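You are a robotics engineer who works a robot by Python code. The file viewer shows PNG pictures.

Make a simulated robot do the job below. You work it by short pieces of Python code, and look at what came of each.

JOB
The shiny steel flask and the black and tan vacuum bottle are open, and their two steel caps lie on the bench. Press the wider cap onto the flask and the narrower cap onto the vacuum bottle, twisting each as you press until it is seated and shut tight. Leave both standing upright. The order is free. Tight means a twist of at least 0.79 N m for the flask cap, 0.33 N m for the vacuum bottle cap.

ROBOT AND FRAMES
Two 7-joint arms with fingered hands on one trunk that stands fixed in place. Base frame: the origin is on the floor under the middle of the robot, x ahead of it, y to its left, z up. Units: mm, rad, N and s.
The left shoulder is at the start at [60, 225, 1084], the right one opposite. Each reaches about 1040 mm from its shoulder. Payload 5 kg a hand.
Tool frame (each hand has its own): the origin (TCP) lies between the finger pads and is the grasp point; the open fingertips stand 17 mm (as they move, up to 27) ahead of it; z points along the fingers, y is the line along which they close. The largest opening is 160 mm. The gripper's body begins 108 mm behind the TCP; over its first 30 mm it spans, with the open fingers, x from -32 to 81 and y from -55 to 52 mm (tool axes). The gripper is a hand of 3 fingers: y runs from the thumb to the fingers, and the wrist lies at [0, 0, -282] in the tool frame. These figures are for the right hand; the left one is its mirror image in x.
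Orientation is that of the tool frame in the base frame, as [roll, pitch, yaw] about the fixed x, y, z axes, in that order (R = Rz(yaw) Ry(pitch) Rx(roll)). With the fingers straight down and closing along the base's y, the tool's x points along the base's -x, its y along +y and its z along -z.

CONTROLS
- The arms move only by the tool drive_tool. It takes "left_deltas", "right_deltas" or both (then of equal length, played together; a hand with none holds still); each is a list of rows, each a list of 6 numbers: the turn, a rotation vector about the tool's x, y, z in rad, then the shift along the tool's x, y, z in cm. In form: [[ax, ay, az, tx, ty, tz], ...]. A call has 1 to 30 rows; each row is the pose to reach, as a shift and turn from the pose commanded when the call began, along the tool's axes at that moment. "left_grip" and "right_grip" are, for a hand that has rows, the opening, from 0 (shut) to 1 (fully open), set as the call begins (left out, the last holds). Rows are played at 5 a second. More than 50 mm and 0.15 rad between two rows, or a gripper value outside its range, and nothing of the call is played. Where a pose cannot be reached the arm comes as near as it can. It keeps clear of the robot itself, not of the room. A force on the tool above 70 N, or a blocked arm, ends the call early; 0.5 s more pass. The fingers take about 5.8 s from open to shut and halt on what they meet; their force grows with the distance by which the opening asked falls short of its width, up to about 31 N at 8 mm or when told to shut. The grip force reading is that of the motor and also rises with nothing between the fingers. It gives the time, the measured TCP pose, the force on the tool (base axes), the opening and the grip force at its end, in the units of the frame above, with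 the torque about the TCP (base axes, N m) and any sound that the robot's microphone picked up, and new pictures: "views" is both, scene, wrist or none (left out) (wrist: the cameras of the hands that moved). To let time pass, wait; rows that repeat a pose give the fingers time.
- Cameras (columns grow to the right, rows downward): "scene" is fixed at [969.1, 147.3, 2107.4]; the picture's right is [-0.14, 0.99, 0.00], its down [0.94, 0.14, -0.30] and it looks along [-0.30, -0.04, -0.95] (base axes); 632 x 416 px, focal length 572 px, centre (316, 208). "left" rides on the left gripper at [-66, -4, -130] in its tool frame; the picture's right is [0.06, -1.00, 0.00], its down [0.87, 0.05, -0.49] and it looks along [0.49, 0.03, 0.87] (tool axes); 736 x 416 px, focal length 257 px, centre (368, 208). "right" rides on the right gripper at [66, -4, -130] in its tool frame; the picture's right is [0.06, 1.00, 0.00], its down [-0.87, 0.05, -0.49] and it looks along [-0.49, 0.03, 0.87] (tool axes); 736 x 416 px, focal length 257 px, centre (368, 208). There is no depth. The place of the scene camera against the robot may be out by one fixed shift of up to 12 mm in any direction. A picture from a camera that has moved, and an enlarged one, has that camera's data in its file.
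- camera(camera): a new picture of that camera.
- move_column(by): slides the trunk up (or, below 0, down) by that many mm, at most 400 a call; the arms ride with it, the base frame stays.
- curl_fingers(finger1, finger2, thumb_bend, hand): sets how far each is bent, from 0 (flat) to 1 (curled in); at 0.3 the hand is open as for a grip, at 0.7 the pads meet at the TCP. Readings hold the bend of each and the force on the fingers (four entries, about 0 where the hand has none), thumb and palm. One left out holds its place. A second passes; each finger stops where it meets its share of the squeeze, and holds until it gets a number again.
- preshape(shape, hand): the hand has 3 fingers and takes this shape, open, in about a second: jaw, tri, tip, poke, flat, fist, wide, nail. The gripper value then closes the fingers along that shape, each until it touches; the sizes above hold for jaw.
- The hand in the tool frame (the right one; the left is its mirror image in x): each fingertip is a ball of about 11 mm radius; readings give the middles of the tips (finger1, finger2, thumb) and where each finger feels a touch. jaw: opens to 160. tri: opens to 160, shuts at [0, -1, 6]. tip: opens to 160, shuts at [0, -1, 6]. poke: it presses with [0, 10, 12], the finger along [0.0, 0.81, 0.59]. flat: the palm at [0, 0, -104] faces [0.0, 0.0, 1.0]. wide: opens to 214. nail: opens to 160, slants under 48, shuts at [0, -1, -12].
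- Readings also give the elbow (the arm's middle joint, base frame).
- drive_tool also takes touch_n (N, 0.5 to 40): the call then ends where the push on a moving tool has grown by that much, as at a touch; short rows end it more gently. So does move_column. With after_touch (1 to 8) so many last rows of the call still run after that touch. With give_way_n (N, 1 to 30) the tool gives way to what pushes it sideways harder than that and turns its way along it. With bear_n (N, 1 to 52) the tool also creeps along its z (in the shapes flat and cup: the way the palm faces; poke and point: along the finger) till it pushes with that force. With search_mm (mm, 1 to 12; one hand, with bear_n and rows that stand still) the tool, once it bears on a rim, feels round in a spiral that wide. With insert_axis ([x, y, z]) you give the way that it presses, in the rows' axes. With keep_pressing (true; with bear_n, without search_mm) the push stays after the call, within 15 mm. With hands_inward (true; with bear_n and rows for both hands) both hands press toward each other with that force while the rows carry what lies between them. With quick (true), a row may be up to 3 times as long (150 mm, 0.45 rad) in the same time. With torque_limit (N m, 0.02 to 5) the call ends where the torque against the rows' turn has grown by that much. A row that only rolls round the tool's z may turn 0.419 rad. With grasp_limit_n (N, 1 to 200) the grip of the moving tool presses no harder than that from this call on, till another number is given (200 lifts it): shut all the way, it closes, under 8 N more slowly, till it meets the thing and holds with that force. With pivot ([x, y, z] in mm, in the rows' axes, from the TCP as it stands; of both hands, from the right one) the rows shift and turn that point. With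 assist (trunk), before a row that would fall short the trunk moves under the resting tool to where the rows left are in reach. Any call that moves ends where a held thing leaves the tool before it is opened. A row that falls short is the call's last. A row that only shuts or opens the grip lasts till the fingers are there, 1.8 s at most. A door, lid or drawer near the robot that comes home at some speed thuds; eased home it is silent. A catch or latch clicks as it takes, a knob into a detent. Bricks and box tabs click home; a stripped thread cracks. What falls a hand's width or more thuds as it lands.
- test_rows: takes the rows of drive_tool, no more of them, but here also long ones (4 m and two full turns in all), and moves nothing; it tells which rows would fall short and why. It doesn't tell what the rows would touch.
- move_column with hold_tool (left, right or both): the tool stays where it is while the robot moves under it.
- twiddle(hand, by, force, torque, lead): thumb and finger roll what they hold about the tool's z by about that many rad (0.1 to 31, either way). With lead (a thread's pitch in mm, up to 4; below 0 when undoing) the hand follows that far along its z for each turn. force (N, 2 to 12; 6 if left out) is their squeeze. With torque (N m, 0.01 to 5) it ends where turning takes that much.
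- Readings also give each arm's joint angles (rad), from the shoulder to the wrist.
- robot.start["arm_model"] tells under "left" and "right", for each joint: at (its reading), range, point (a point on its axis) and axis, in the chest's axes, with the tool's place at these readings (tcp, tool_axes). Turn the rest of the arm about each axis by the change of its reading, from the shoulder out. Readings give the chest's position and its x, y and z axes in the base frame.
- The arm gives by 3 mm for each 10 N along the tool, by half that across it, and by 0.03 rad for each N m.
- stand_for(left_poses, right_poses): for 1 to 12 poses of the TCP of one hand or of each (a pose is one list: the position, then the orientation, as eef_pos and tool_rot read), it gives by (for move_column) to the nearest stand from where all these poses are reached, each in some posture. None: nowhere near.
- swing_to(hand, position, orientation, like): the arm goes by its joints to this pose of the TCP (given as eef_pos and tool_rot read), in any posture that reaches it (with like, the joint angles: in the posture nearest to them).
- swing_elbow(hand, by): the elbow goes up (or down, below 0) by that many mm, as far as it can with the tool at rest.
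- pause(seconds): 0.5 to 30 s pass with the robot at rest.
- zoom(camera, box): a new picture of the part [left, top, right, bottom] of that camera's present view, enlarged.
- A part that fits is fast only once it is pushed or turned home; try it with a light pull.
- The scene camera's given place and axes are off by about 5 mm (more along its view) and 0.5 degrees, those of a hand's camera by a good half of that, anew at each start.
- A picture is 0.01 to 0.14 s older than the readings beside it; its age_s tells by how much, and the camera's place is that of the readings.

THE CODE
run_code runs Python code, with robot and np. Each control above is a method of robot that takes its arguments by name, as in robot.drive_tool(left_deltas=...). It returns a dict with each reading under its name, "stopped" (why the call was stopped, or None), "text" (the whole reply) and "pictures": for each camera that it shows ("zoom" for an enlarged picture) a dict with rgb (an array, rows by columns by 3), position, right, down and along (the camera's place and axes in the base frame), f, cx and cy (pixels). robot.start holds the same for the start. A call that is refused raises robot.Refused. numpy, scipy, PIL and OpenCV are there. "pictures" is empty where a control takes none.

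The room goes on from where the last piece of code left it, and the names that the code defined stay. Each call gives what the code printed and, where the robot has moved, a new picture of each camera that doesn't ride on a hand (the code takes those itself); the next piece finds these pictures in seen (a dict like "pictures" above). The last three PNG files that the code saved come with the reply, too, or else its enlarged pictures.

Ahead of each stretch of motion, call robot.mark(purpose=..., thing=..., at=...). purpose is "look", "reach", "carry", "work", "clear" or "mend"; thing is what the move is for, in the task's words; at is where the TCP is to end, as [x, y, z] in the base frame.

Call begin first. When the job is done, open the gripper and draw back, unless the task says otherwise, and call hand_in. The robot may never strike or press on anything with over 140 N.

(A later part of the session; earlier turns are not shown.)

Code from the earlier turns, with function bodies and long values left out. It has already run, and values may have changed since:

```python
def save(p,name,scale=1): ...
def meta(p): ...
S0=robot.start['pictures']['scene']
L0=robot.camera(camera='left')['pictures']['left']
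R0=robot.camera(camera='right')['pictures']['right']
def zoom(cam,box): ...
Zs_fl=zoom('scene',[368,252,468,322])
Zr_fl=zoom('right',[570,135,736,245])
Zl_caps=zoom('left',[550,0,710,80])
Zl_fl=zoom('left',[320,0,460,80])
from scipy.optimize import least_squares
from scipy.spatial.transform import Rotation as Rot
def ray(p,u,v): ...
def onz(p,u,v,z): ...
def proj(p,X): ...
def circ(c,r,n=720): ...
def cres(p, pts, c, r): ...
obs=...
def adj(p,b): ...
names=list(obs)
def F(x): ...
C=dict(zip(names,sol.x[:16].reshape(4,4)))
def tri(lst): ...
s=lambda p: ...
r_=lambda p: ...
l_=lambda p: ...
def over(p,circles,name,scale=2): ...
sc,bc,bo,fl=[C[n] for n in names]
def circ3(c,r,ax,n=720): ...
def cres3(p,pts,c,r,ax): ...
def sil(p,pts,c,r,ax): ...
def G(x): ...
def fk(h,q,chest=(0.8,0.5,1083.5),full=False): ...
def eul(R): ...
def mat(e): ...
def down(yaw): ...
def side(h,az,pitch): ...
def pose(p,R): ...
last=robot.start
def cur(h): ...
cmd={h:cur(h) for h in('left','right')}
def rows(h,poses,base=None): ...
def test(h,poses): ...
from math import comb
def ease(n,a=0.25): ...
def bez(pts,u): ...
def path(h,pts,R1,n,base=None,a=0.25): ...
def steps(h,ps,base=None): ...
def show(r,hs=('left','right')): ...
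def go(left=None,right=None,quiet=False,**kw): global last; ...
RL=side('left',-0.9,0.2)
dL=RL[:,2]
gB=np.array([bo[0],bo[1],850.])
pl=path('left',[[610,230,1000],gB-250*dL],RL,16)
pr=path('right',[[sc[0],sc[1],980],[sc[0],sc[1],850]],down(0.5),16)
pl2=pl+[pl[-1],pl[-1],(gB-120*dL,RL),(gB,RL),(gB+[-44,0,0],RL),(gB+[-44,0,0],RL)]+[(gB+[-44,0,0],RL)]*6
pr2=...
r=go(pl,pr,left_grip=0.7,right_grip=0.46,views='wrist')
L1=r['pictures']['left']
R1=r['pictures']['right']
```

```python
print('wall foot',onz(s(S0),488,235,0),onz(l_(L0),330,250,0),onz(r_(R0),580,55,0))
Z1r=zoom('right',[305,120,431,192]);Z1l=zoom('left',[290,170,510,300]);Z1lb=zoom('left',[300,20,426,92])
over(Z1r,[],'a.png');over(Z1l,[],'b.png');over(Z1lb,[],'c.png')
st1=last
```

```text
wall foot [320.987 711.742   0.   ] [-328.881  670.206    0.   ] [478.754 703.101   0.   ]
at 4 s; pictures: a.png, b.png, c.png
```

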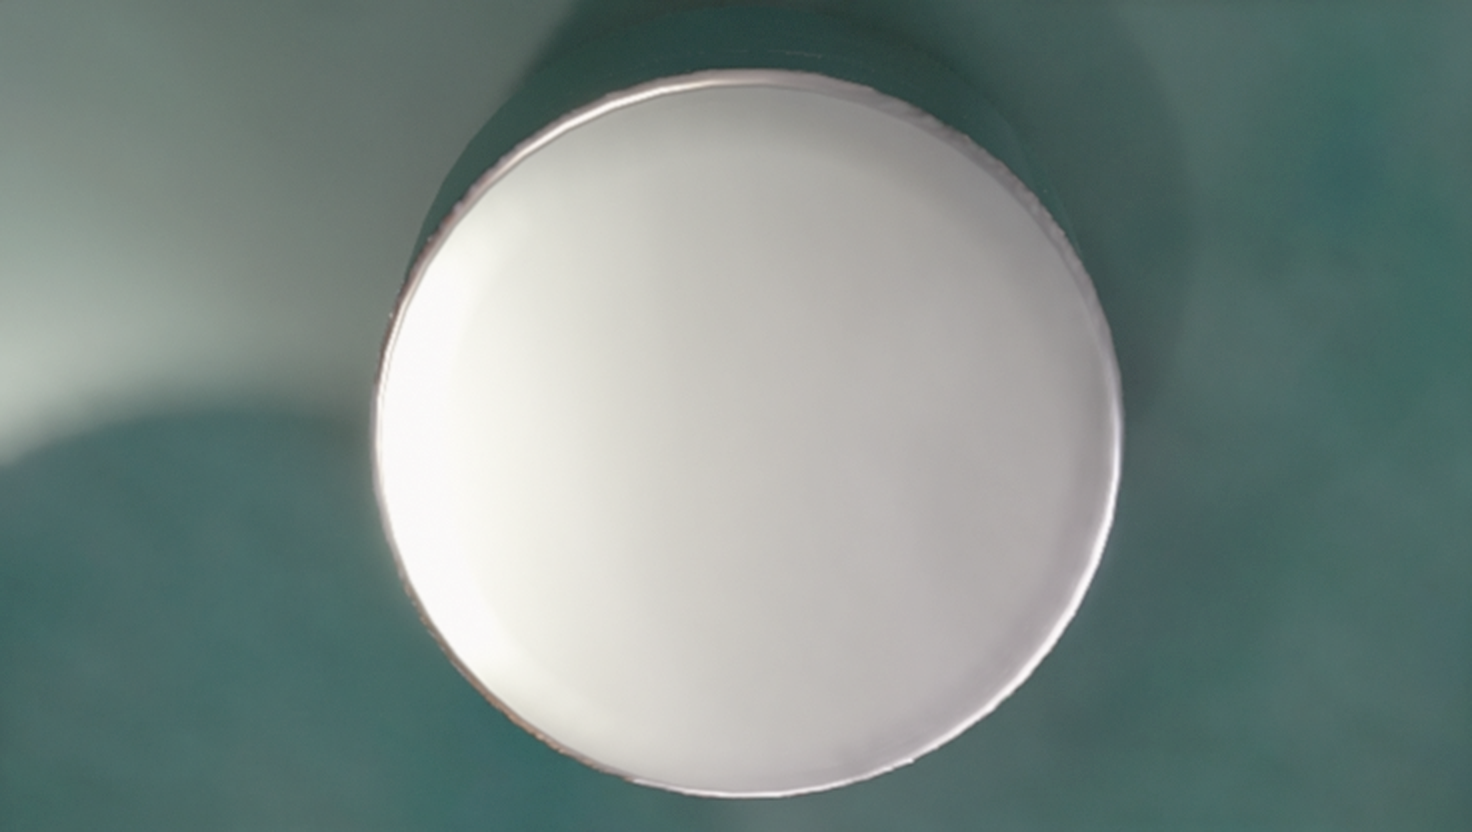

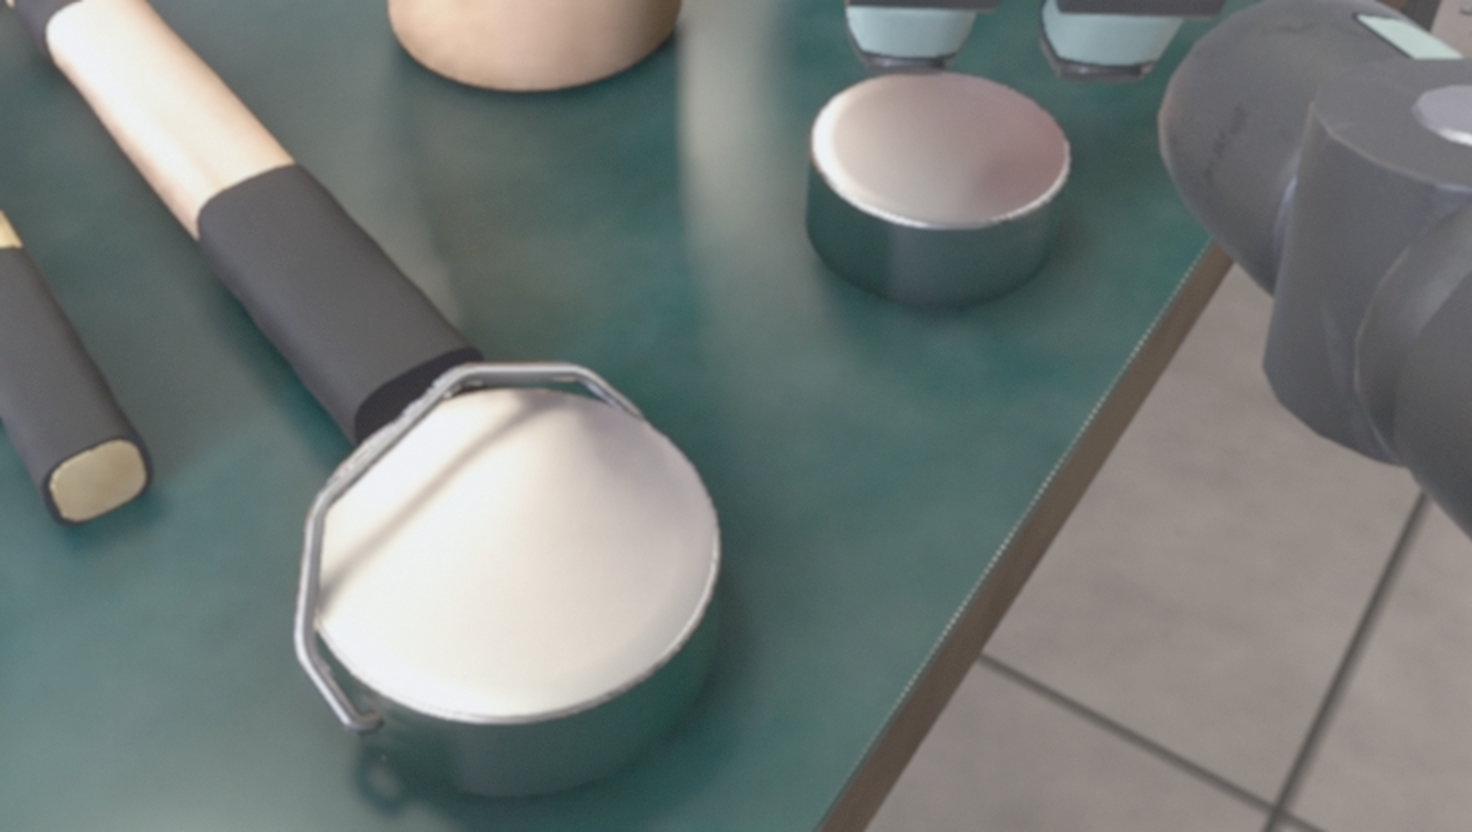

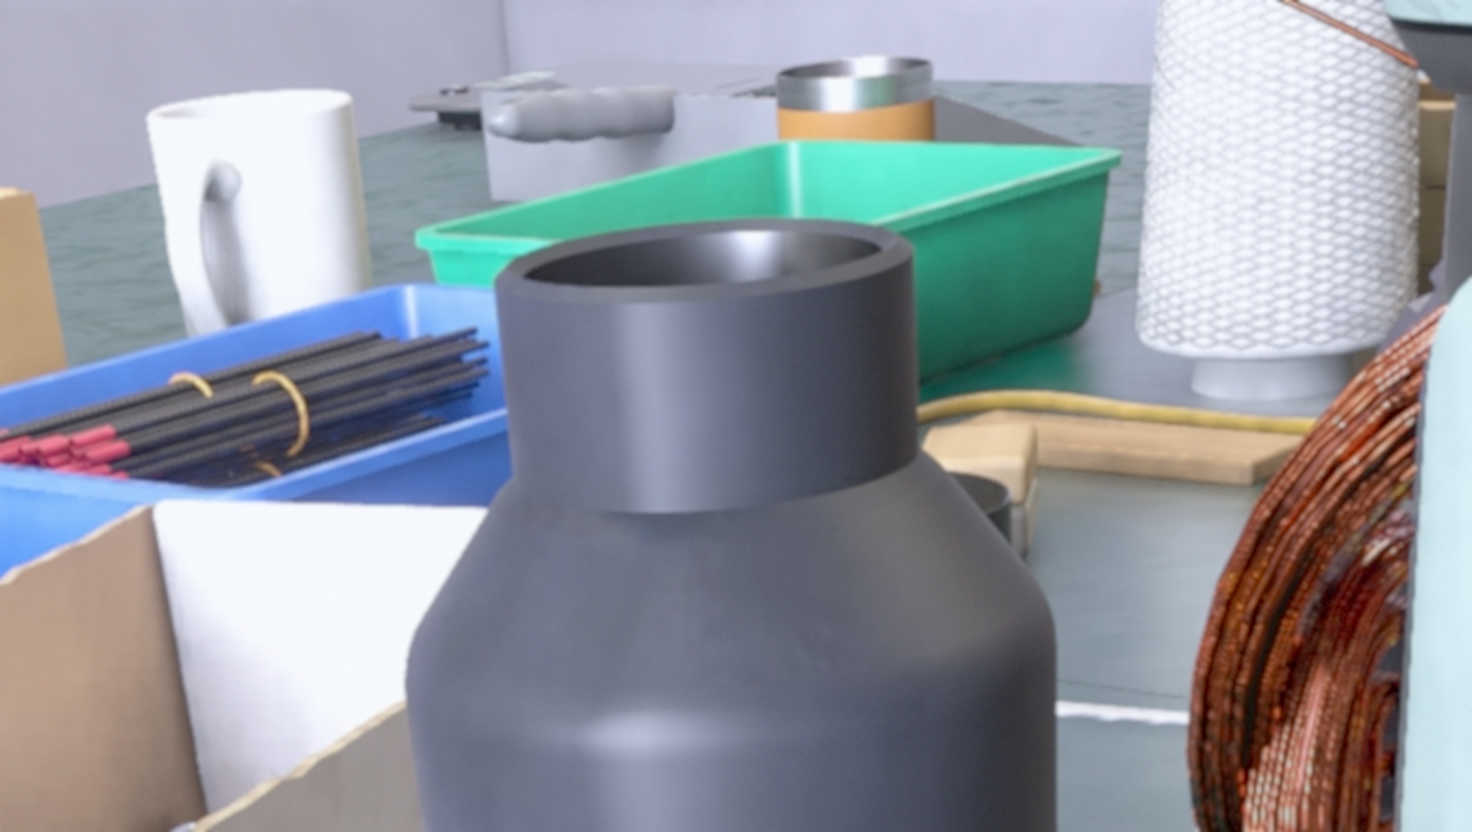

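```python
def adjc(p,b):
    M=np.stack([p['right'],p['down'],p['along']],1)
    return adj(p,np.r_[M@b[:3],M@b[3:]])
# observations: (object, camera, shot, picture, points)
O=[(n,k,k+'0',p,pts) for n in names if n!='fl' for k,p,pts in obs[n]]
O+=[('fl','s','s0',Zs_fl,[(545,358),(695,208),(852,358),(700,510)]),('fl','r','r0',Zr_fl,[(1063,660),(1335,476),(1407,525),(1135,712),(1170,528),(1320,650)]),('fl','l','l0',Zl_fl,[(770,385),(1045,40)])]
O+=[('scap','r','r1',Z1r,[(373,435),(750,68),(1124,430),(745,799)]),('scap','l','l1',Z1l,[(810,148),(930,71),(1071,157),(945,230)]),
('bcap','l','l1',Z1l,[(721,550),(500,724),(520,388),(380,697)]),('bot','l','l1',Z1lb,[(495,280),(913,247),(700,301),(740,220)]),
('scapb','l','l1',Z1l,[(935,304),(850,280),(1020,280)]),('bcapb','l','l1',Z1l,[(510,795),(640,752)]),('scapb','l','l0',Zl_caps,[(863,290),(940,392),(1000,78)]),('bcapb','l','l0',Zl_caps,[(86,290),(200,433)])]
def bundle(O,init,extra=None):
    shots=sorted({o[2] for o in O if o[1]!='s'});keys=list(init);sz=[len(init[k]) for k in keys];off=np.r_[0,np.cumsum(sz)]
    def unpack(x):
        V={k:x[off[i]:off[i+1]] for i,k in enumerate(keys)};y=x[off[-1]:].reshape(-1,6)*[1,1,1,.001,.001,.001]
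        return V,dict(zip('srl',y[:3])),dict(zip(shots,y[3:]))
    def F(x):
        V,Bc,Sh=unpack(x);r=[]
        for n,k,sh,p,pts in O:
            q=adjc(p,Bc[k]+Sh.get(sh,0))
            if callable(n): r+=list(np.array(n(V,q,pts))/0.25);continue
            if n in('scapb','bcapb'):c=np.array(V[n[:-1]]);c[2]=V['table'][0]
            else:c=V[n]
            ax=[c[4]/100,c[5]/100,1] if len(c)>4 else ([.036,-.002,1] if n=='fl' else [0,0,1])
            r+=list(np.array(cres3(q,pts,c[:3],c[3],ax))/0.25)
        r+=list(Bc['s'][:3]/8)+list(Bc['s'][3:]/0.006)
        for k in 'rl': r+=list(Bc[k][:3]/2)+list(Bc[k][3:]/0.004)
        for k in shots:r+=list(Sh[k][:3]/0.4)+list(Sh[k][3:]/0.001)
        if extra:r+=list(extra(V))
        return np.array(r)
    sol=least_squares(F,np.r_[np.concatenate([init[k] for k in keys]),np.zeros(18+6*len(shots))],diff_step=None)
    V,Bc,Sh=unpack(sol.x);sd=unpack(np.sqrt(np.diag(np.linalg.pinv(sol.jac.T@sol.jac))))[0]
    for k in keys:print(k,V[k],'+-',sd[k])
    print(Bc,'rms',np.sqrt(np.mean(sol.fun**2)),'max',np.abs(sol.fun).max())
    return V,Bc,Sh
V,Bc,Sh=bundle(O,{**{n:C[n] for n in names},'table':[756.]})
```

```text
scap [ 697.517 -109.687  780.503   25.967] +- [0.857 1.201 1.149 0.088]
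bcap [707.608  20.587 779.725  34.099] +- [0.872 1.138 1.158 0.1  ]
bot [ 817.945 -130.251  940.011   21.193] +- [1.029 1.236 1.129 0.098]
fl [723.252 337.673 923.362  27.05 ] +- [1.013 1.267 1.321 0.109]
table [760.384] +- [1.176]
{'s': array([-1.272, -0.763,  0.43 ,  0.005,  0.001,  0.003]), 'r': array([ 2.814,  0.985,  3.554, -0.   , -0.001, -0.001]), 'l': array([ 0.034, -1.036, -0.13 , -0.003,  0.002,  0.001])} rms 0.8370713249559495 max 3.286300125973618
at 4 s; pictures: none, as the robot has not moved
```

```python
sc,bc,bo,fl=[V[n] for n in names]
robot.mark(purpose='reach',thing='narrower cap',at=[float(sc[0]),float(sc[1]),780.5])
r=go(right=path('right',[[sc[0],sc[1],820],[sc[0],sc[1],780.5]],None,6,a=0.4),right_grip=0.42)
if r['stopped'] is None and abs(r['right_wrist_force'][2])<4:
    r=go(right=[cmd['right']],right_grip=0.0,grasp_limit_n=22,views='wrist')
Z2r=zoom('right',[268,140,468,253]);Z2l=zoom('left',[360,150,500,229])
over(Z2r,[],'a.png');over(Z2l,[],'b.png')
```

```text
t 5.9 stopped None chest [0.9, 0.5, 1083.0]
  left {'eef_pos': [665.1, 58.6, 899.0], 'tool_rot': [-3.134, 1.37, 2.247], 'wrist_force': [-0.6, 0.0, 0.0], 'ft_torque': [-0.03, -0.03, -0.04], 'finger_gap': 111.9, 'grip_force': 0.0, 'bend': [0.42, 0.42, 0.43], 'finger forces': [0.1, 0.1, 0.1, 0.0, 0.0, 0.0], 'fingertips': [[-15.7, 67.9, 7.6], [14.6, 67.4, 7.5], [-0.5, -68.1, 5.7]], 'joint angles': [1.031, 1.333, 1.086, 2.066, -0.372, -0.176, 0.288], 'elbow': [292.0, 555.7, 1048.4]}
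  right {'eef_pos': [698.5, -108.2, 780.3], 'tool_rot': [-3.141, -0.003, -2.645], 'wrist_force': [0.4, 0.0, 0.3], 'ft_torque': [0.03, 0.01, -0.01], 'finger_gap': 67.5, 'grip_force': 0.1, 'bend': [0.53, 0.53, 0.53], 'finger forces': [0.0, 0.0, 0.0, 0.0, 0.0, 0.0], 'fingertips': [[15.1, 44.2, 6.7], [-15.4, 43.9, 7.2], [0.3, -45.9, 4.3]], 'joint angles': [-0.213, 1.063, -0.094, 1.297, -0.62, 1.025, -1.943], 'elbow': [421.6, -207.4, 1259.5]}
  {"right joints allow a turn about the tool's z of": [6.283, -1.222]}
t 7.7 stopped None chest [0.9, 0.5, 1083.0]
  left {'eef_pos': [665.0, 58.6, 899.0], 'tool_rot': [-3.134, 1.37, 2.247], 'wrist_force': [-1.2, 0.2, 0.2], 'mean force': [0.09, -0.04, -0.2], 'ft_torque': [-0.03, 0.01, -0.01], 'finger_gap': 111.9, 'grip_force': 0.0, 'bend': [0.42, 0.42, 0.43], 'finger forces': [0.0, 0.0, 0.0, 0.0, 0.0, 0.0], 'fingertips': [[-15.7, 67.9, 7.6], [14.6, 67.4, 7.5], [-0.5, -68.1, 5.7]], 'joint angles': [1.031, 1.333, 1.087, 2.066, -0.372, -0.176, 0.288], 'elbow': [292.0, 555.7, 1048.4]}
  right {'eef_pos': [698.5, -108.3, 780.7], 'tool_rot': [-3.14, -0.001, -2.643], 'wrist_force': [0.2, 0.1, 0.4], 'mean force': [-0.07, -0.07, 0.0], 'ft_torque': [0.0, 0.01, -0.06], 'finger_gap': 42.9, 'grip_force': 22.3, 'bend': [0.61, 0.61, 0.58], 'finger forces': [8.9, 10.4, 0.0, 0.0, 19.7, 0.1], 'fingertips': [[15.4, 27.6, 5.9], [-16.0, 29.1, 5.8], [0.1, -35.6, 4.0]], 'touch': [[10.8, 21.8, 6.2], [-13.2, 22.3, 5.3], [0.8, -27.0, 4.5]], 'joint angles': [-0.213, 1.063, -0.094, 1.297, -0.62, 1.023, -1.943], 'elbow': [421.6, -207.4, 1259.5]}
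  {"right joints allow a turn about the tool's z of": [6.283, -1.222]}
at 8 s; pictures: scene, a.png, b.png
```

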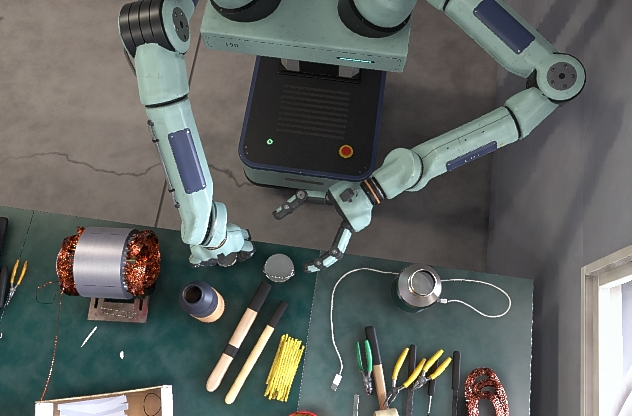

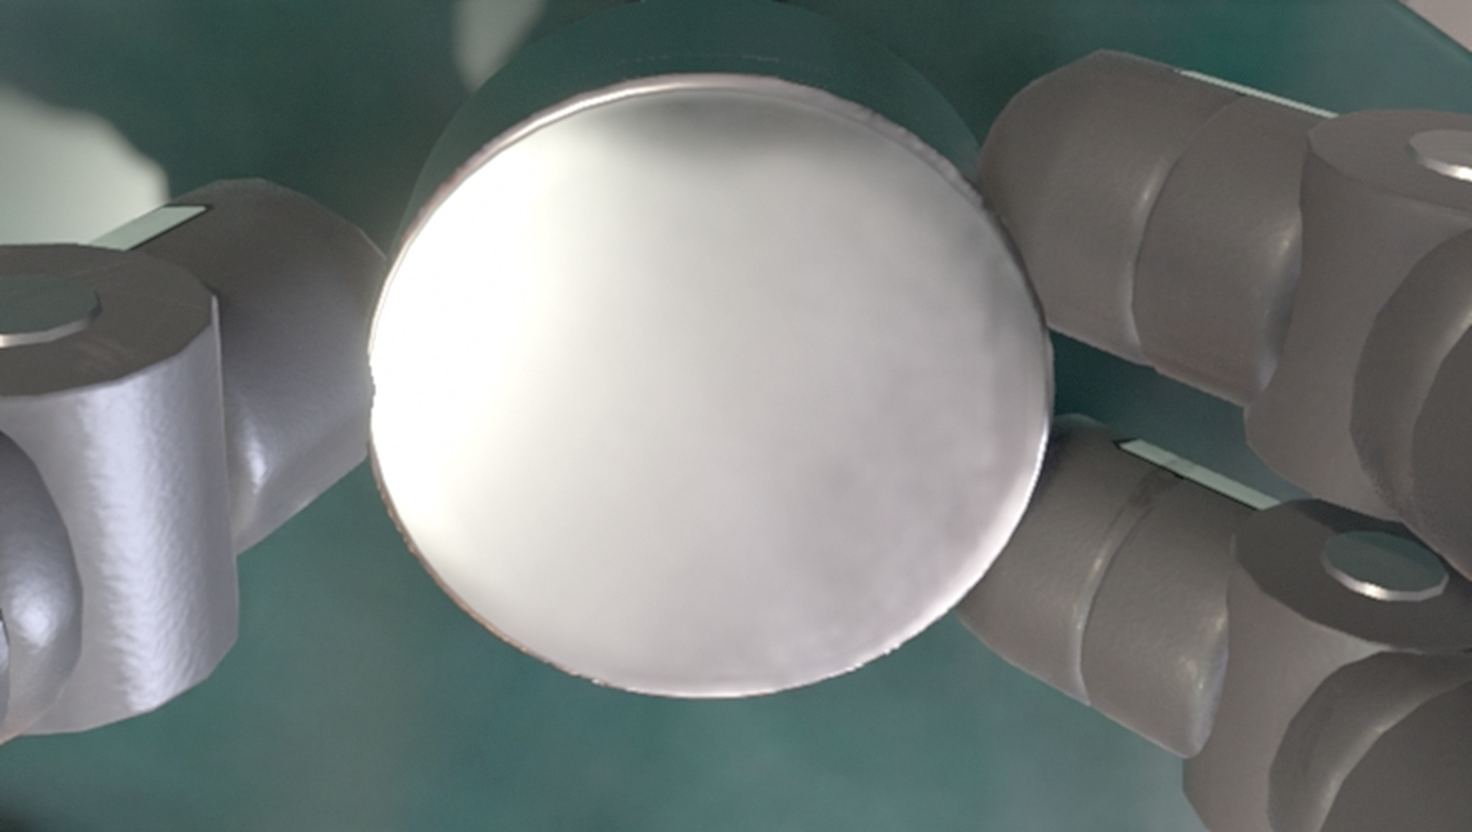

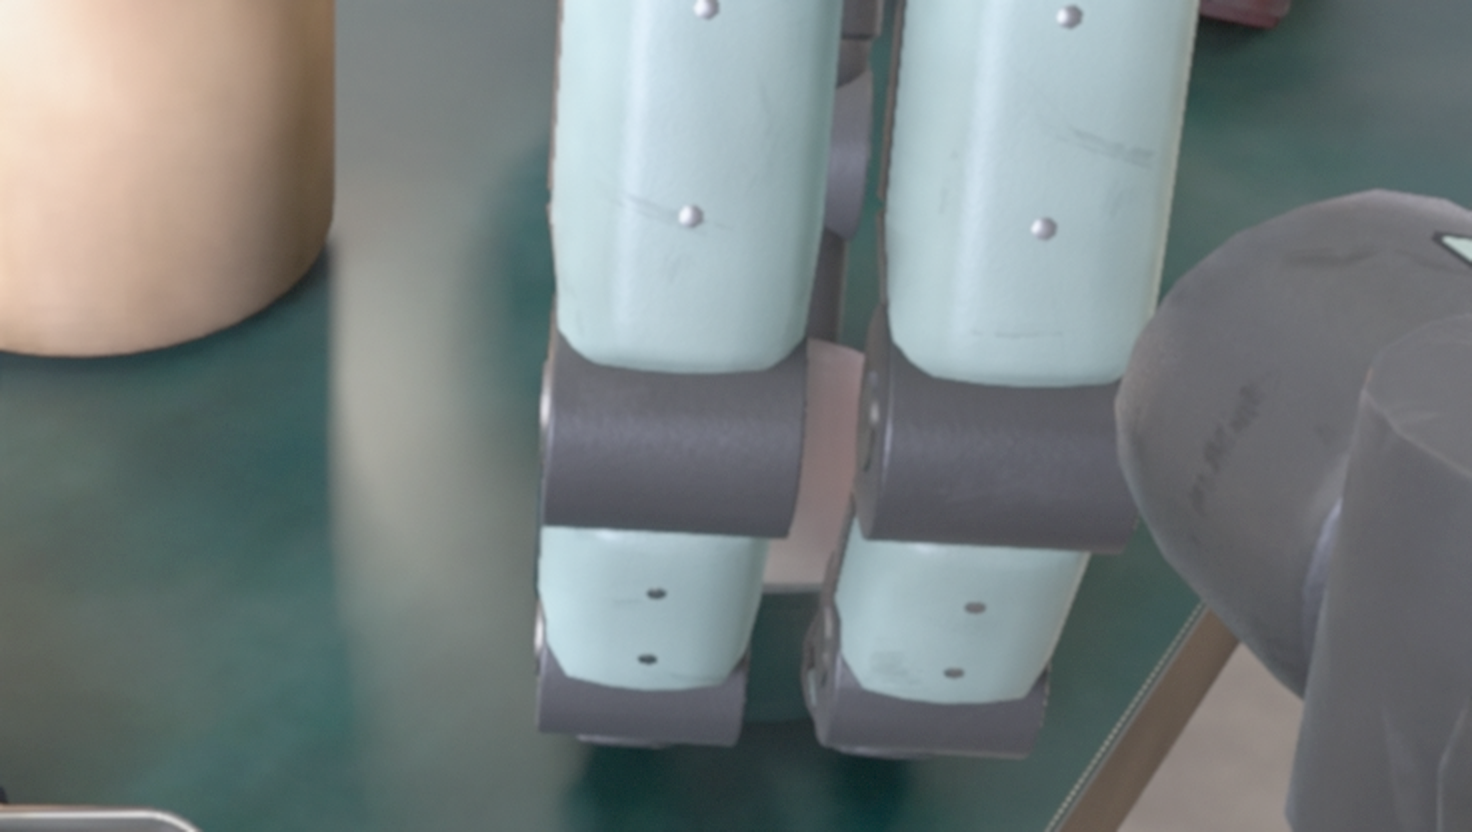

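```python
cr=lambda p:adjc(p,Bc['r']);cl=lambda p:adjc(p,Bc['l']);cs=lambda p:adjc(p,Bc['s'])
f=least_squares(lambda c:cres3(cr(Z2r),[(369,360),(700,73),(1054,375),(715,698)],c,sc[3],[0,0,1]),sc[:3]);P,R=cur('right')
capT=R.T@(f.x-P);print('cap top',f.x,f.fun,'in tool',capT)
RL=side('left',-0.9,0.12);dL=RL[:,2]
gB=np.array([bo[0],bo[1],868.])-2*dL
W=np.array([774.,bo[1]])
pr=path('right',[[698,-110,900],[698,-110,990],[W[0],W[1],980]],down(1.15),11);pr+= [pr[-1]]*5
pl=[cmd['left']]*5+path('left',[gB-100*dL,gB],RL,11,a=0.35)
print(steps('left',pl),steps('right',pr))
t=robot.test_rows(left_deltas=rows('left',pl),right_deltas=rows('right',pr))['text'];print(t)
if t.startswith('every'):
    robot.mark(purpose='carry',thing='narrower cap',at=[float(W[0]),float(W[1]),980.])
    r=go(pl,pr,views='wrist')
    over(cl(r['pictures']['left']),[(bo[:3],bo[3]),([bo[0],bo[1],868],36)],'a.png');over(cr(r['pictures']['right']),[(bo[:3],bo[3])],'b.png')
```

```text
cap top [ 698.275 -107.26   781.357] [-0.172  0.183 -0.168  0.194] in tool [-0.299  1.02  -0.659]
(np.float64(33.779125399161686), 0.011179673321234122) (np.float64(29.615175975918326), 0.07857142857142864)
every row is in reach
left fingertips at the last pose, as now bent (base frame): [[874.0, -94.0, 881.0], [871.0, -91.0, 852.0], [766.0, -175.0, 867.0]]
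right fingertips at the last pose, as now bent (base frame): [[743.0, -132.0, 974.0], [754.0, -104.0, 974.0], [808.0, -144.0, 976.0]]
t 11.2 stopped None chest [1.0, 0.4, 1083.0]
  left {'eef_pos': [817.2, -127.6, 866.9], 'tool_rot': [3.132, 1.447, 2.23], 'wrist_force': [0.8, -1.1, -0.6], 'ft_torque': [-0.01, 0.01, 0.01], 'finger_gap': 112.2, 'grip_force': 0.1, 'bend': [0.42, 0.42, 0.43], 'finger forces': [0.0, 0.0, 0.1, 0.0, 0.0, 0.0], 'fingertips': [[-15.7, 67.9, 7.6], [14.6, 67.4, 7.5], [-0.5, -68.1, 5.7]], 'joint angles': [0.531, 1.698, 1.155, 1.414, -0.456, -0.098, 0.236], 'elbow': [418.5, 363.5, 963.6]}
  right {'eef_pos': [774.3, -129.9, 979.5], 'tool_rot': [3.14, 0.001, -1.995], 'wrist_force': [-0.3, 0.1, -0.2], 'ft_torque': [-0.03, 0.0, -0.02], 'finger_gap': 42.9, 'grip_force': 22.0, 'bend': [0.61, 0.61, 0.58], 'finger forces': [9.4, 10.6, 0.0, 0.0, 20.2, 0.0], 'fingertips': [[15.4, 27.6, 5.9], [-16.0, 29.1, 5.8], [0.1, -35.3, 3.9]], 'touch': [[10.6, 21.9, 6.1], [-11.9, 21.5, 6.1], [1.1, -27.4, 4.2]], 'joint angles': [-0.168, 1.098, 0.133, 0.628, -1.033, 1.831, -3.012], 'elbow': [426.9, -209.4, 1246.5]}
  {"left joints allow a turn about the tool's z of": [6.283, -4.712], "right joints allow a turn about the tool's z of": [6.283, 0.0]}
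at 11 s; pictures: scene, a.png, b.png
```

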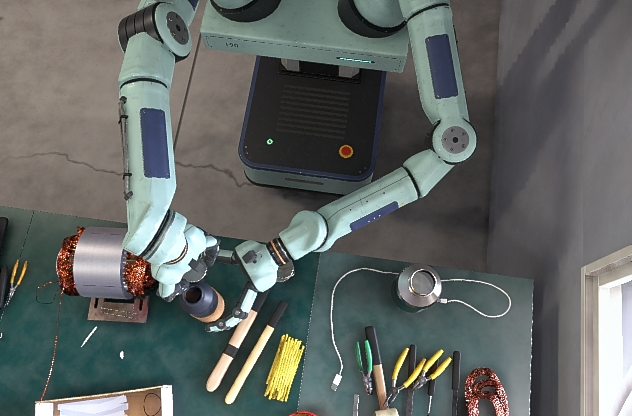

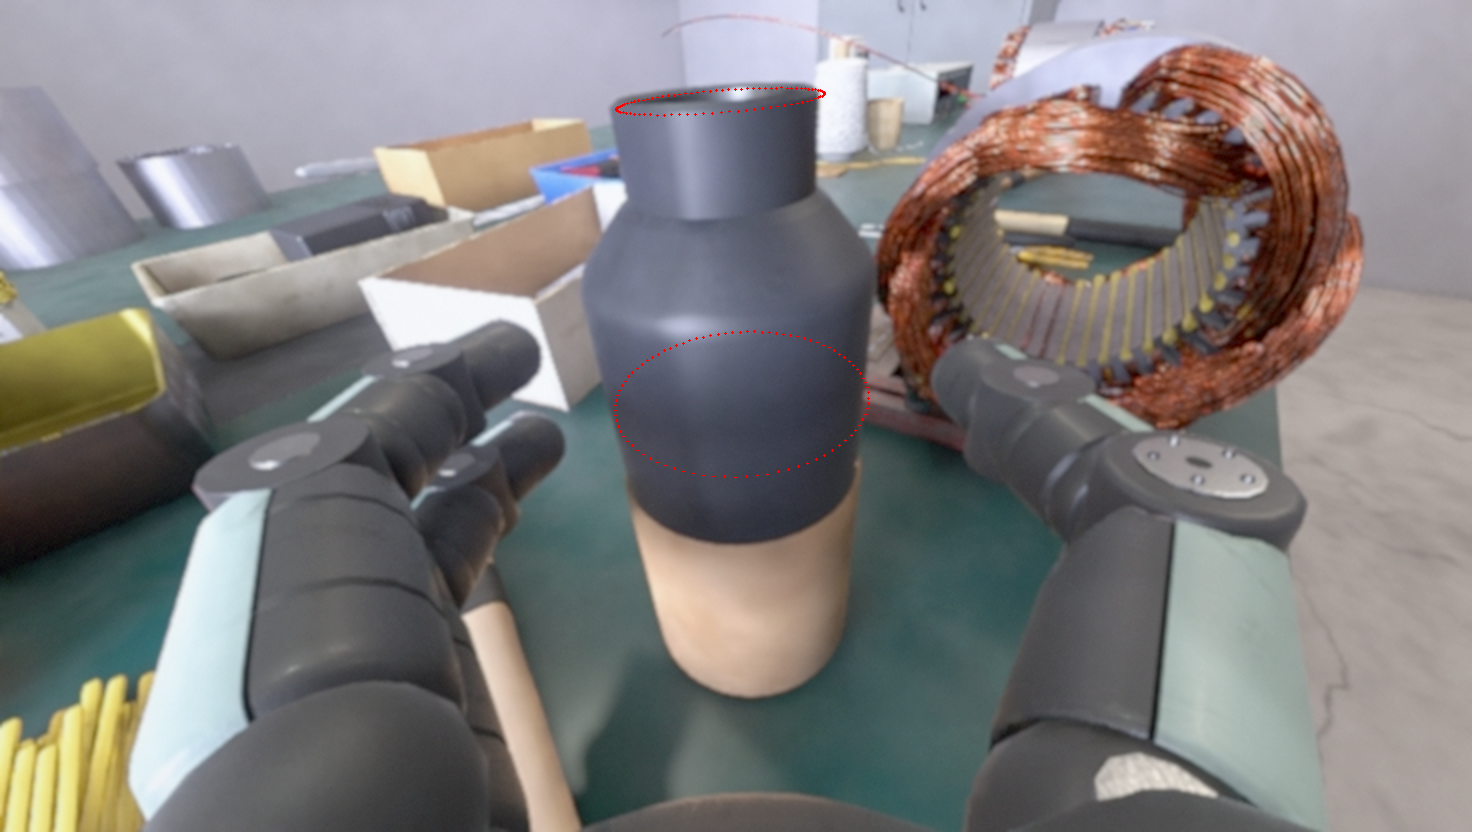

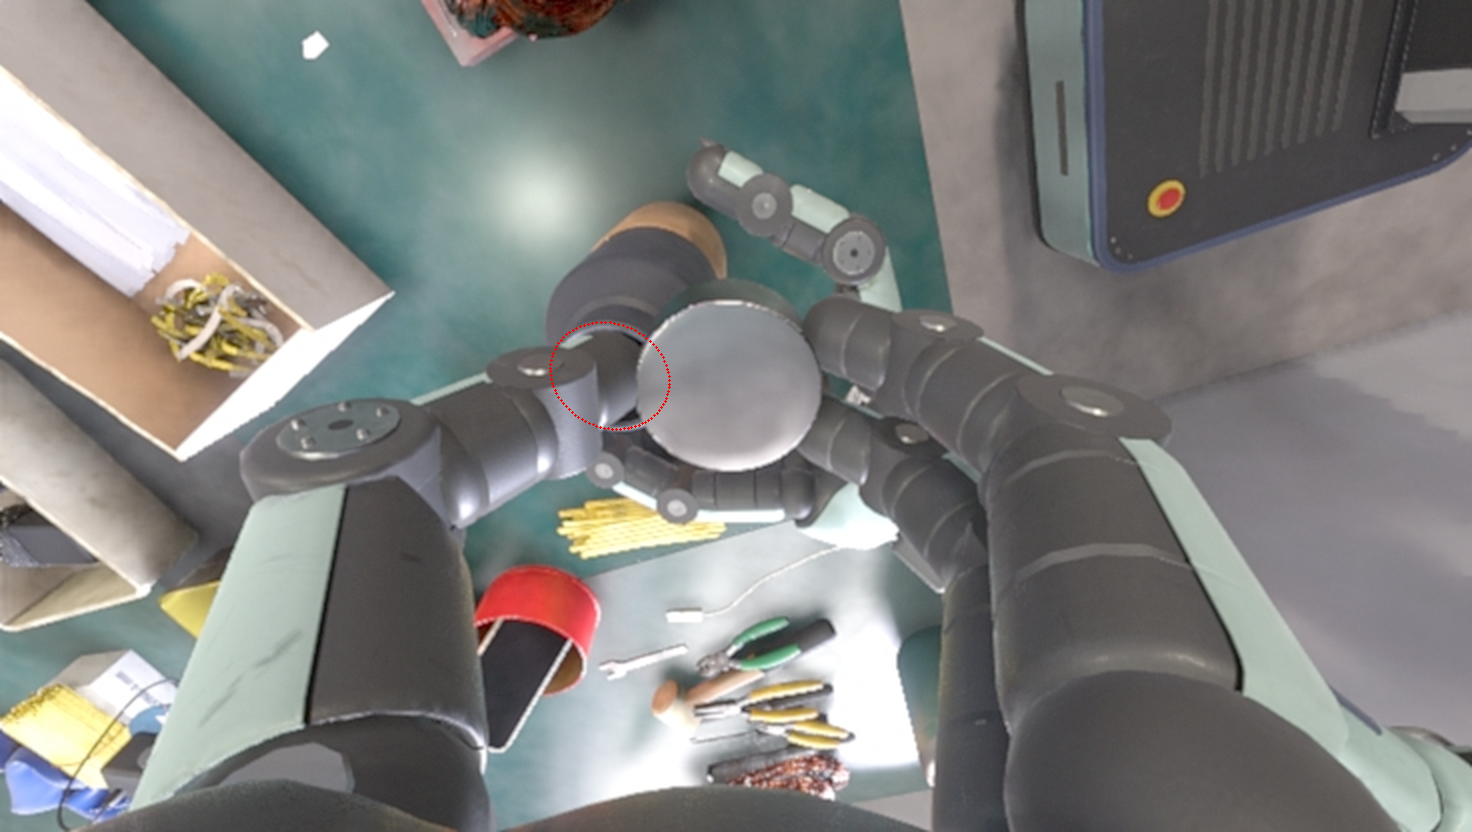

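```python
Z3l=zoom('left',[280,25,450,121])
robot.mark(purpose='reach',thing='vacuum bottle',at=[float(v) for v in gB])
r=go(left=[cmd['left']],left_grip=0.0,grasp_limit_n=200,views='wrist')
Z4l=zoom('left',[280,25,450,121])
over(cl(Z3l),[(bo[:3],bo[3])],'a.png');over(cl(Z4l),[(bo[:3],bo[3])],'b.png');over(cr(robot.camera(camera='right')['pictures']['right']),[],'c.png')
```

```text
t 14.0 stopped None chest [0.9, 0.4, 1083.0]
  left {'eef_pos': [817.1, -127.1, 867.1], 'tool_rot': [3.128, 1.447, 2.227], 'wrist_force': [0.9, 0.8, -0.7], 'mean force': [0.29, 0.03, 0.17], 'ft_torque': [-0.05, -0.02, 0.02], 'finger_gap': 64.4, 'grip_force': 30.8, 'bend': [0.54, 0.54, 0.53], 'finger forces': [14.8, 14.4, 0.0, 0.0, 28.6, 0.1], 'fingertips': [[-14.4, 41.6, 6.4], [15.4, 43.4, 6.2], [0.2, -45.1, 4.0]], 'touch': [[-16.0, 35.2, 3.7], [15.1, 35.2, 4.7], [0.1, -35.7, 2.3]], 'joint angles': [0.531, 1.696, 1.154, 1.417, -0.454, -0.101, 0.236], 'elbow': [419.1, 360.3, 963.0]}
  right {'eef_pos': [774.2, -129.9, 979.6], 'tool_rot': [3.14, 0.001, -1.995], 'wrist_force': [0.0, -0.5, -0.1], 'mean force': [-0.07, 0.0, -0.44], 'ft_torque': [0.0, 0.02, 0.01], 'finger_gap': 42.9, 'grip_force': 21.9, 'bend': [0.61, 0.61, 0.58], 'finger forces': [9.4, 10.6, 0.1, 0.0, 20.2, 0.0], 'fingertips': [[15.4, 27.6, 5.9], [-16.0, 29.1, 5.8], [0.1, -35.3, 3.9]], 'touch': [[10.7, 21.3, 6.0], [-13.3, 21.8, 6.0], [1.1, -27.2, 4.1]], 'joint angles': [-0.168, 1.098, 0.133, 0.628, -1.033, 1.831, -3.012], 'elbow': [426.9, -209.4, 1246.5]}
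  {"left joints allow a turn about the tool's z of": [6.283, -4.712]}
at 14 s; pictures: scene, a.png, b.png, c.png
```

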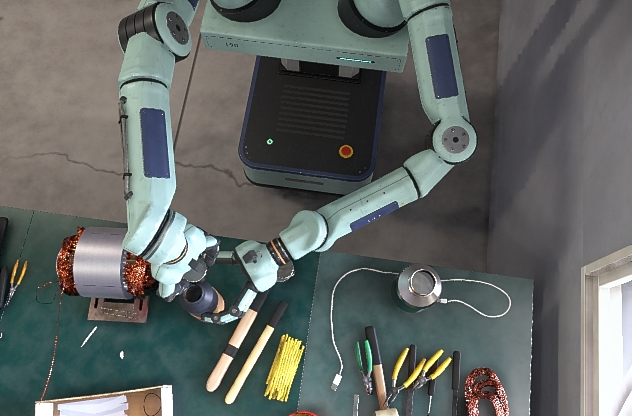

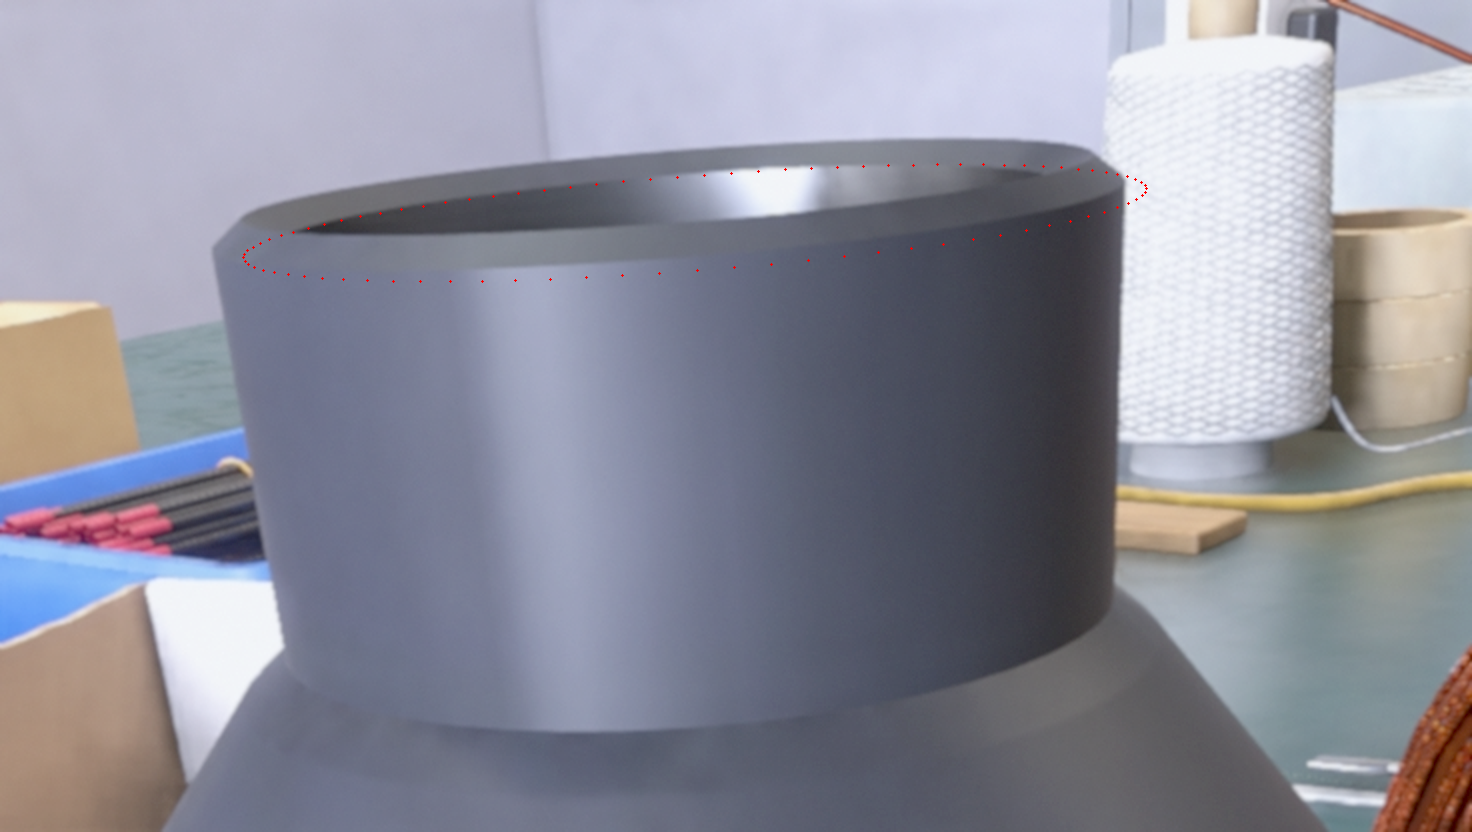

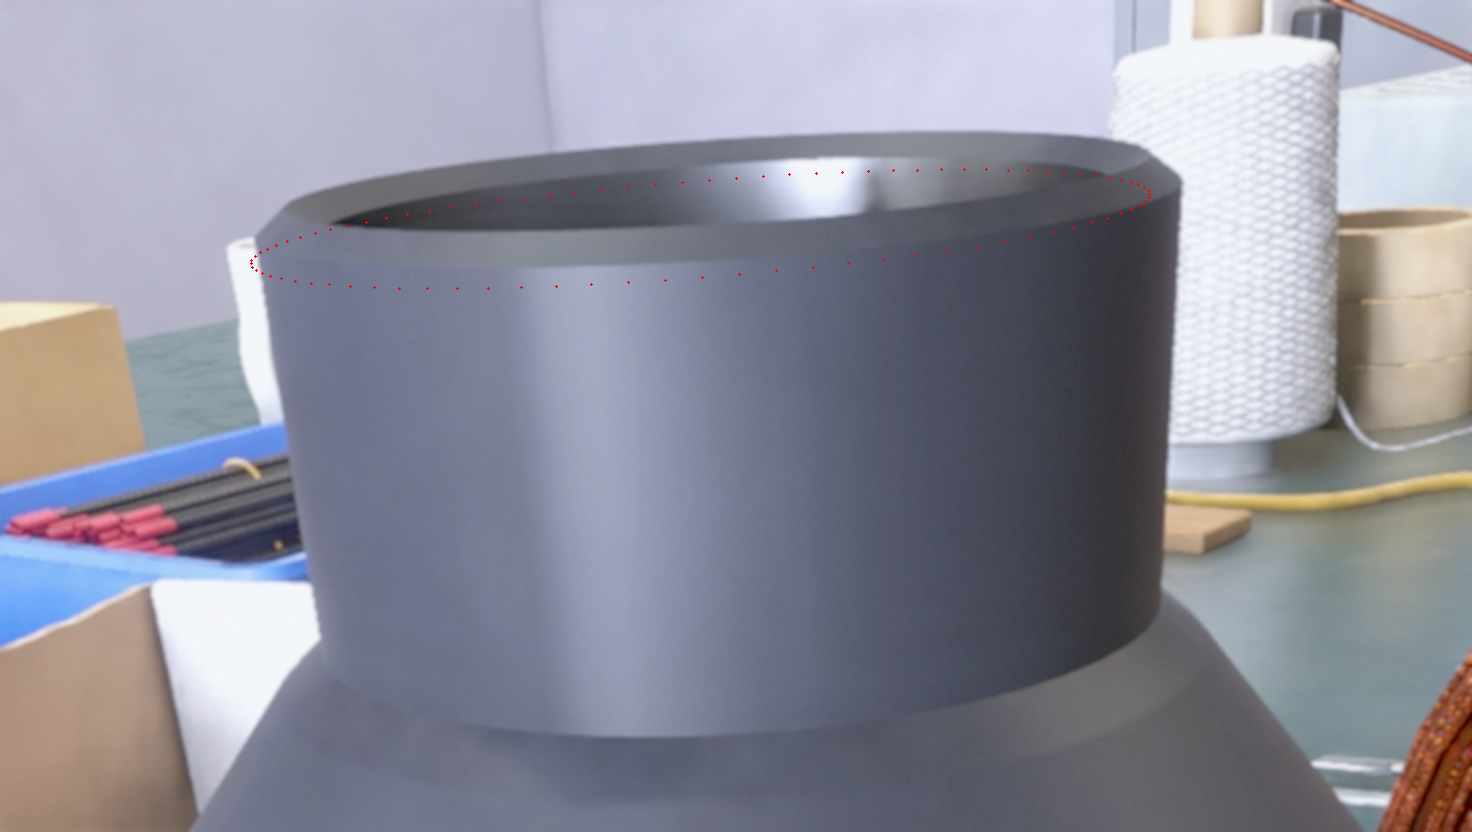

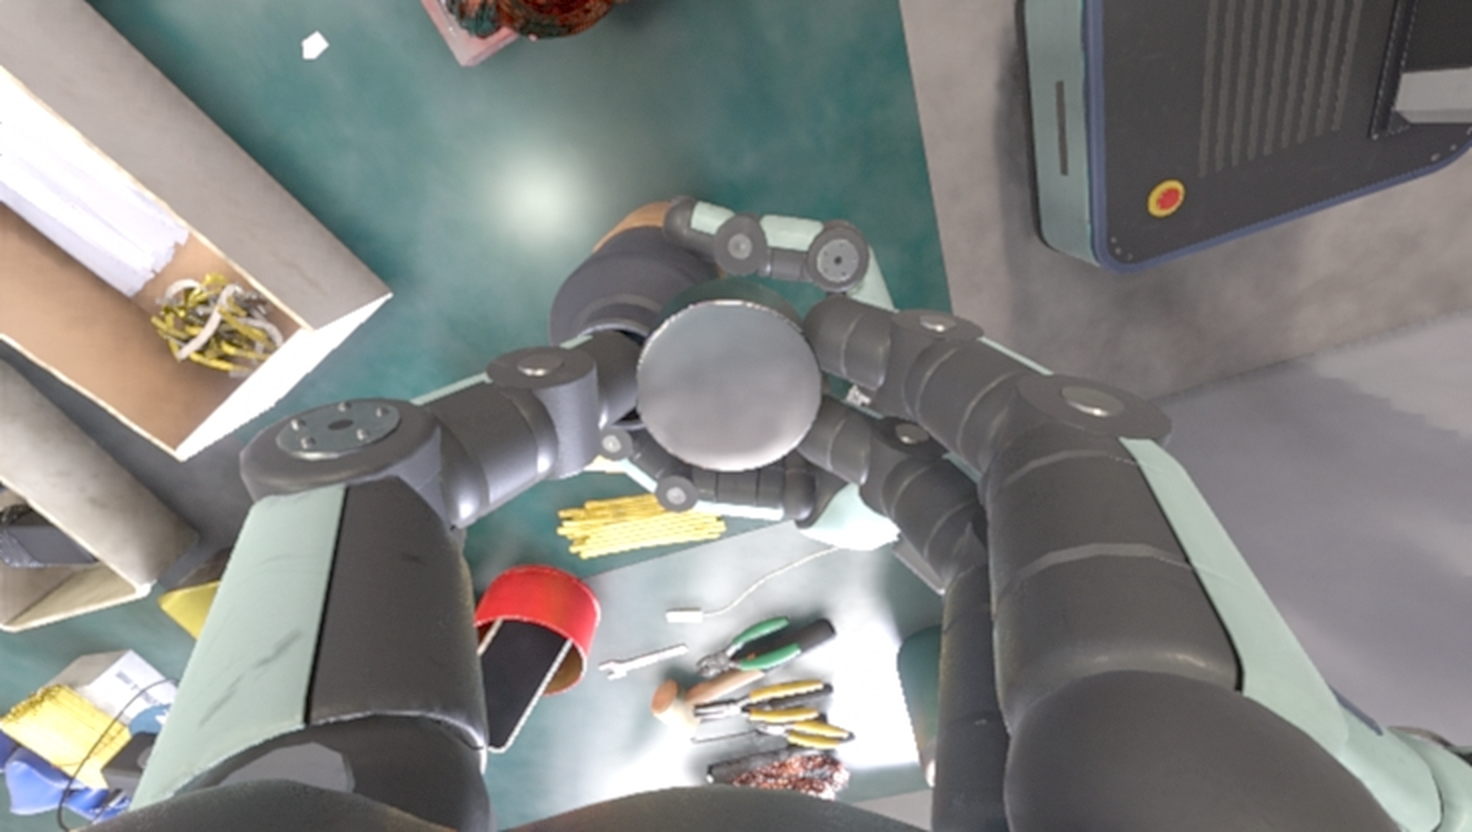

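```python
P,R=cmd['left'];tgt=P+[-43,-1.5,-1.5]
pl=path('left',[P+[0,0,9],tgt+[0,0,10],tgt],None,7,a=0.4)
Pr,Rr=cmd['right']
pr=[cmd['right']]*4+path('right',[Pr+[0,0,-10]],None,3,a=0.5)
t=robot.test_rows(left_deltas=rows('left',pl),right_deltas=rows('right',pr))['text'];print(t)
if t.startswith('every'):
    robot.mark(purpose='carry',thing='vacuum bottle',at=[float(v) for v in tgt])
    r=go(pl,pr,views='wrist')
    L5=r['pictures']['left'];R5=r['pictures']['right']
    Z5l=zoom('left',[260,0,470,119]);Z5r=zoom('right',[240,100,496,245])
    over(L5,[],'a.png');over(Z5l,[],'b.png');over(Z5r,[],'c.png')
```

```text
every row is in reach
left fingertips at the last pose, as now bent (base frame): [[811.0, -110.0, 880.0], [809.0, -106.0, 850.0], [740.0, -161.0, 865.0]]
right fingertips at the last pose, as now bent (base frame): [[743.0, -132.0, 964.0], [754.0, -104.0, 964.0], [807.0, -144.0, 966.0]]
t 15.8 stopped None chest [0.8, 0.5, 1083.1]
  left {'eef_pos': [774.4, -128.9, 868.5], 'tool_rot': [3.114, 1.447, 2.214], 'wrist_force': [2.4, 1.3, 3.7], 'ft_torque': [0.01, 0.01, 0.02], 'finger_gap': 64.3, 'grip_force': 31.4, 'bend': [0.54, 0.54, 0.53], 'finger forces': [15.8, 15.6, 0.1, 0.0, 29.8, 0.1], 'fingertips': [[-14.4, 41.6, 6.4], [15.4, 43.4, 6.2], [-0.3, -44.2, 4.4]], 'touch': [[-14.5, 35.2, 4.7], [15.0, 36.0, 5.1], [0.1, -36.2, 2.8]], 'joint angles': [0.578, 1.658, 1.094, 1.588, -0.391, -0.246, 0.264], 'elbow': [412.7, 380.9, 970.9]}
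  right {'eef_pos': [773.9, -130.3, 968.8], 'tool_rot': [3.14, 0.001, -1.995], 'wrist_force': [0.4, -0.5, -0.7], 'ft_torque': [-0.01, 0.01, 0.02], 'finger_gap': 42.8, 'grip_force': 22.0, 'bend': [0.61, 0.61, 0.58], 'finger forces': [10.1, 11.0, 0.1, 0.0, 21.2, 0.1], 'fingertips': [[15.4, 27.6, 5.9], [-16.0, 29.1, 5.8], [0.3, -35.5, 3.9]], 'touch': [[10.7, 21.9, 6.0], [-13.2, 21.5, 6.3], [0.4, -26.7, 4.3]], 'joint angles': [-0.159, 1.094, 0.14, 0.661, -1.023, 1.791, -2.985], 'elbow': [429.6, -217.5, 1248.2]}
  {"left joints allow a turn about the tool's z of": [6.283, -4.538], "right joints allow a turn about the tool's z of": [6.283, 0.0]}
at 16 s; pictures: scene, a.png, b.png, c.png
```

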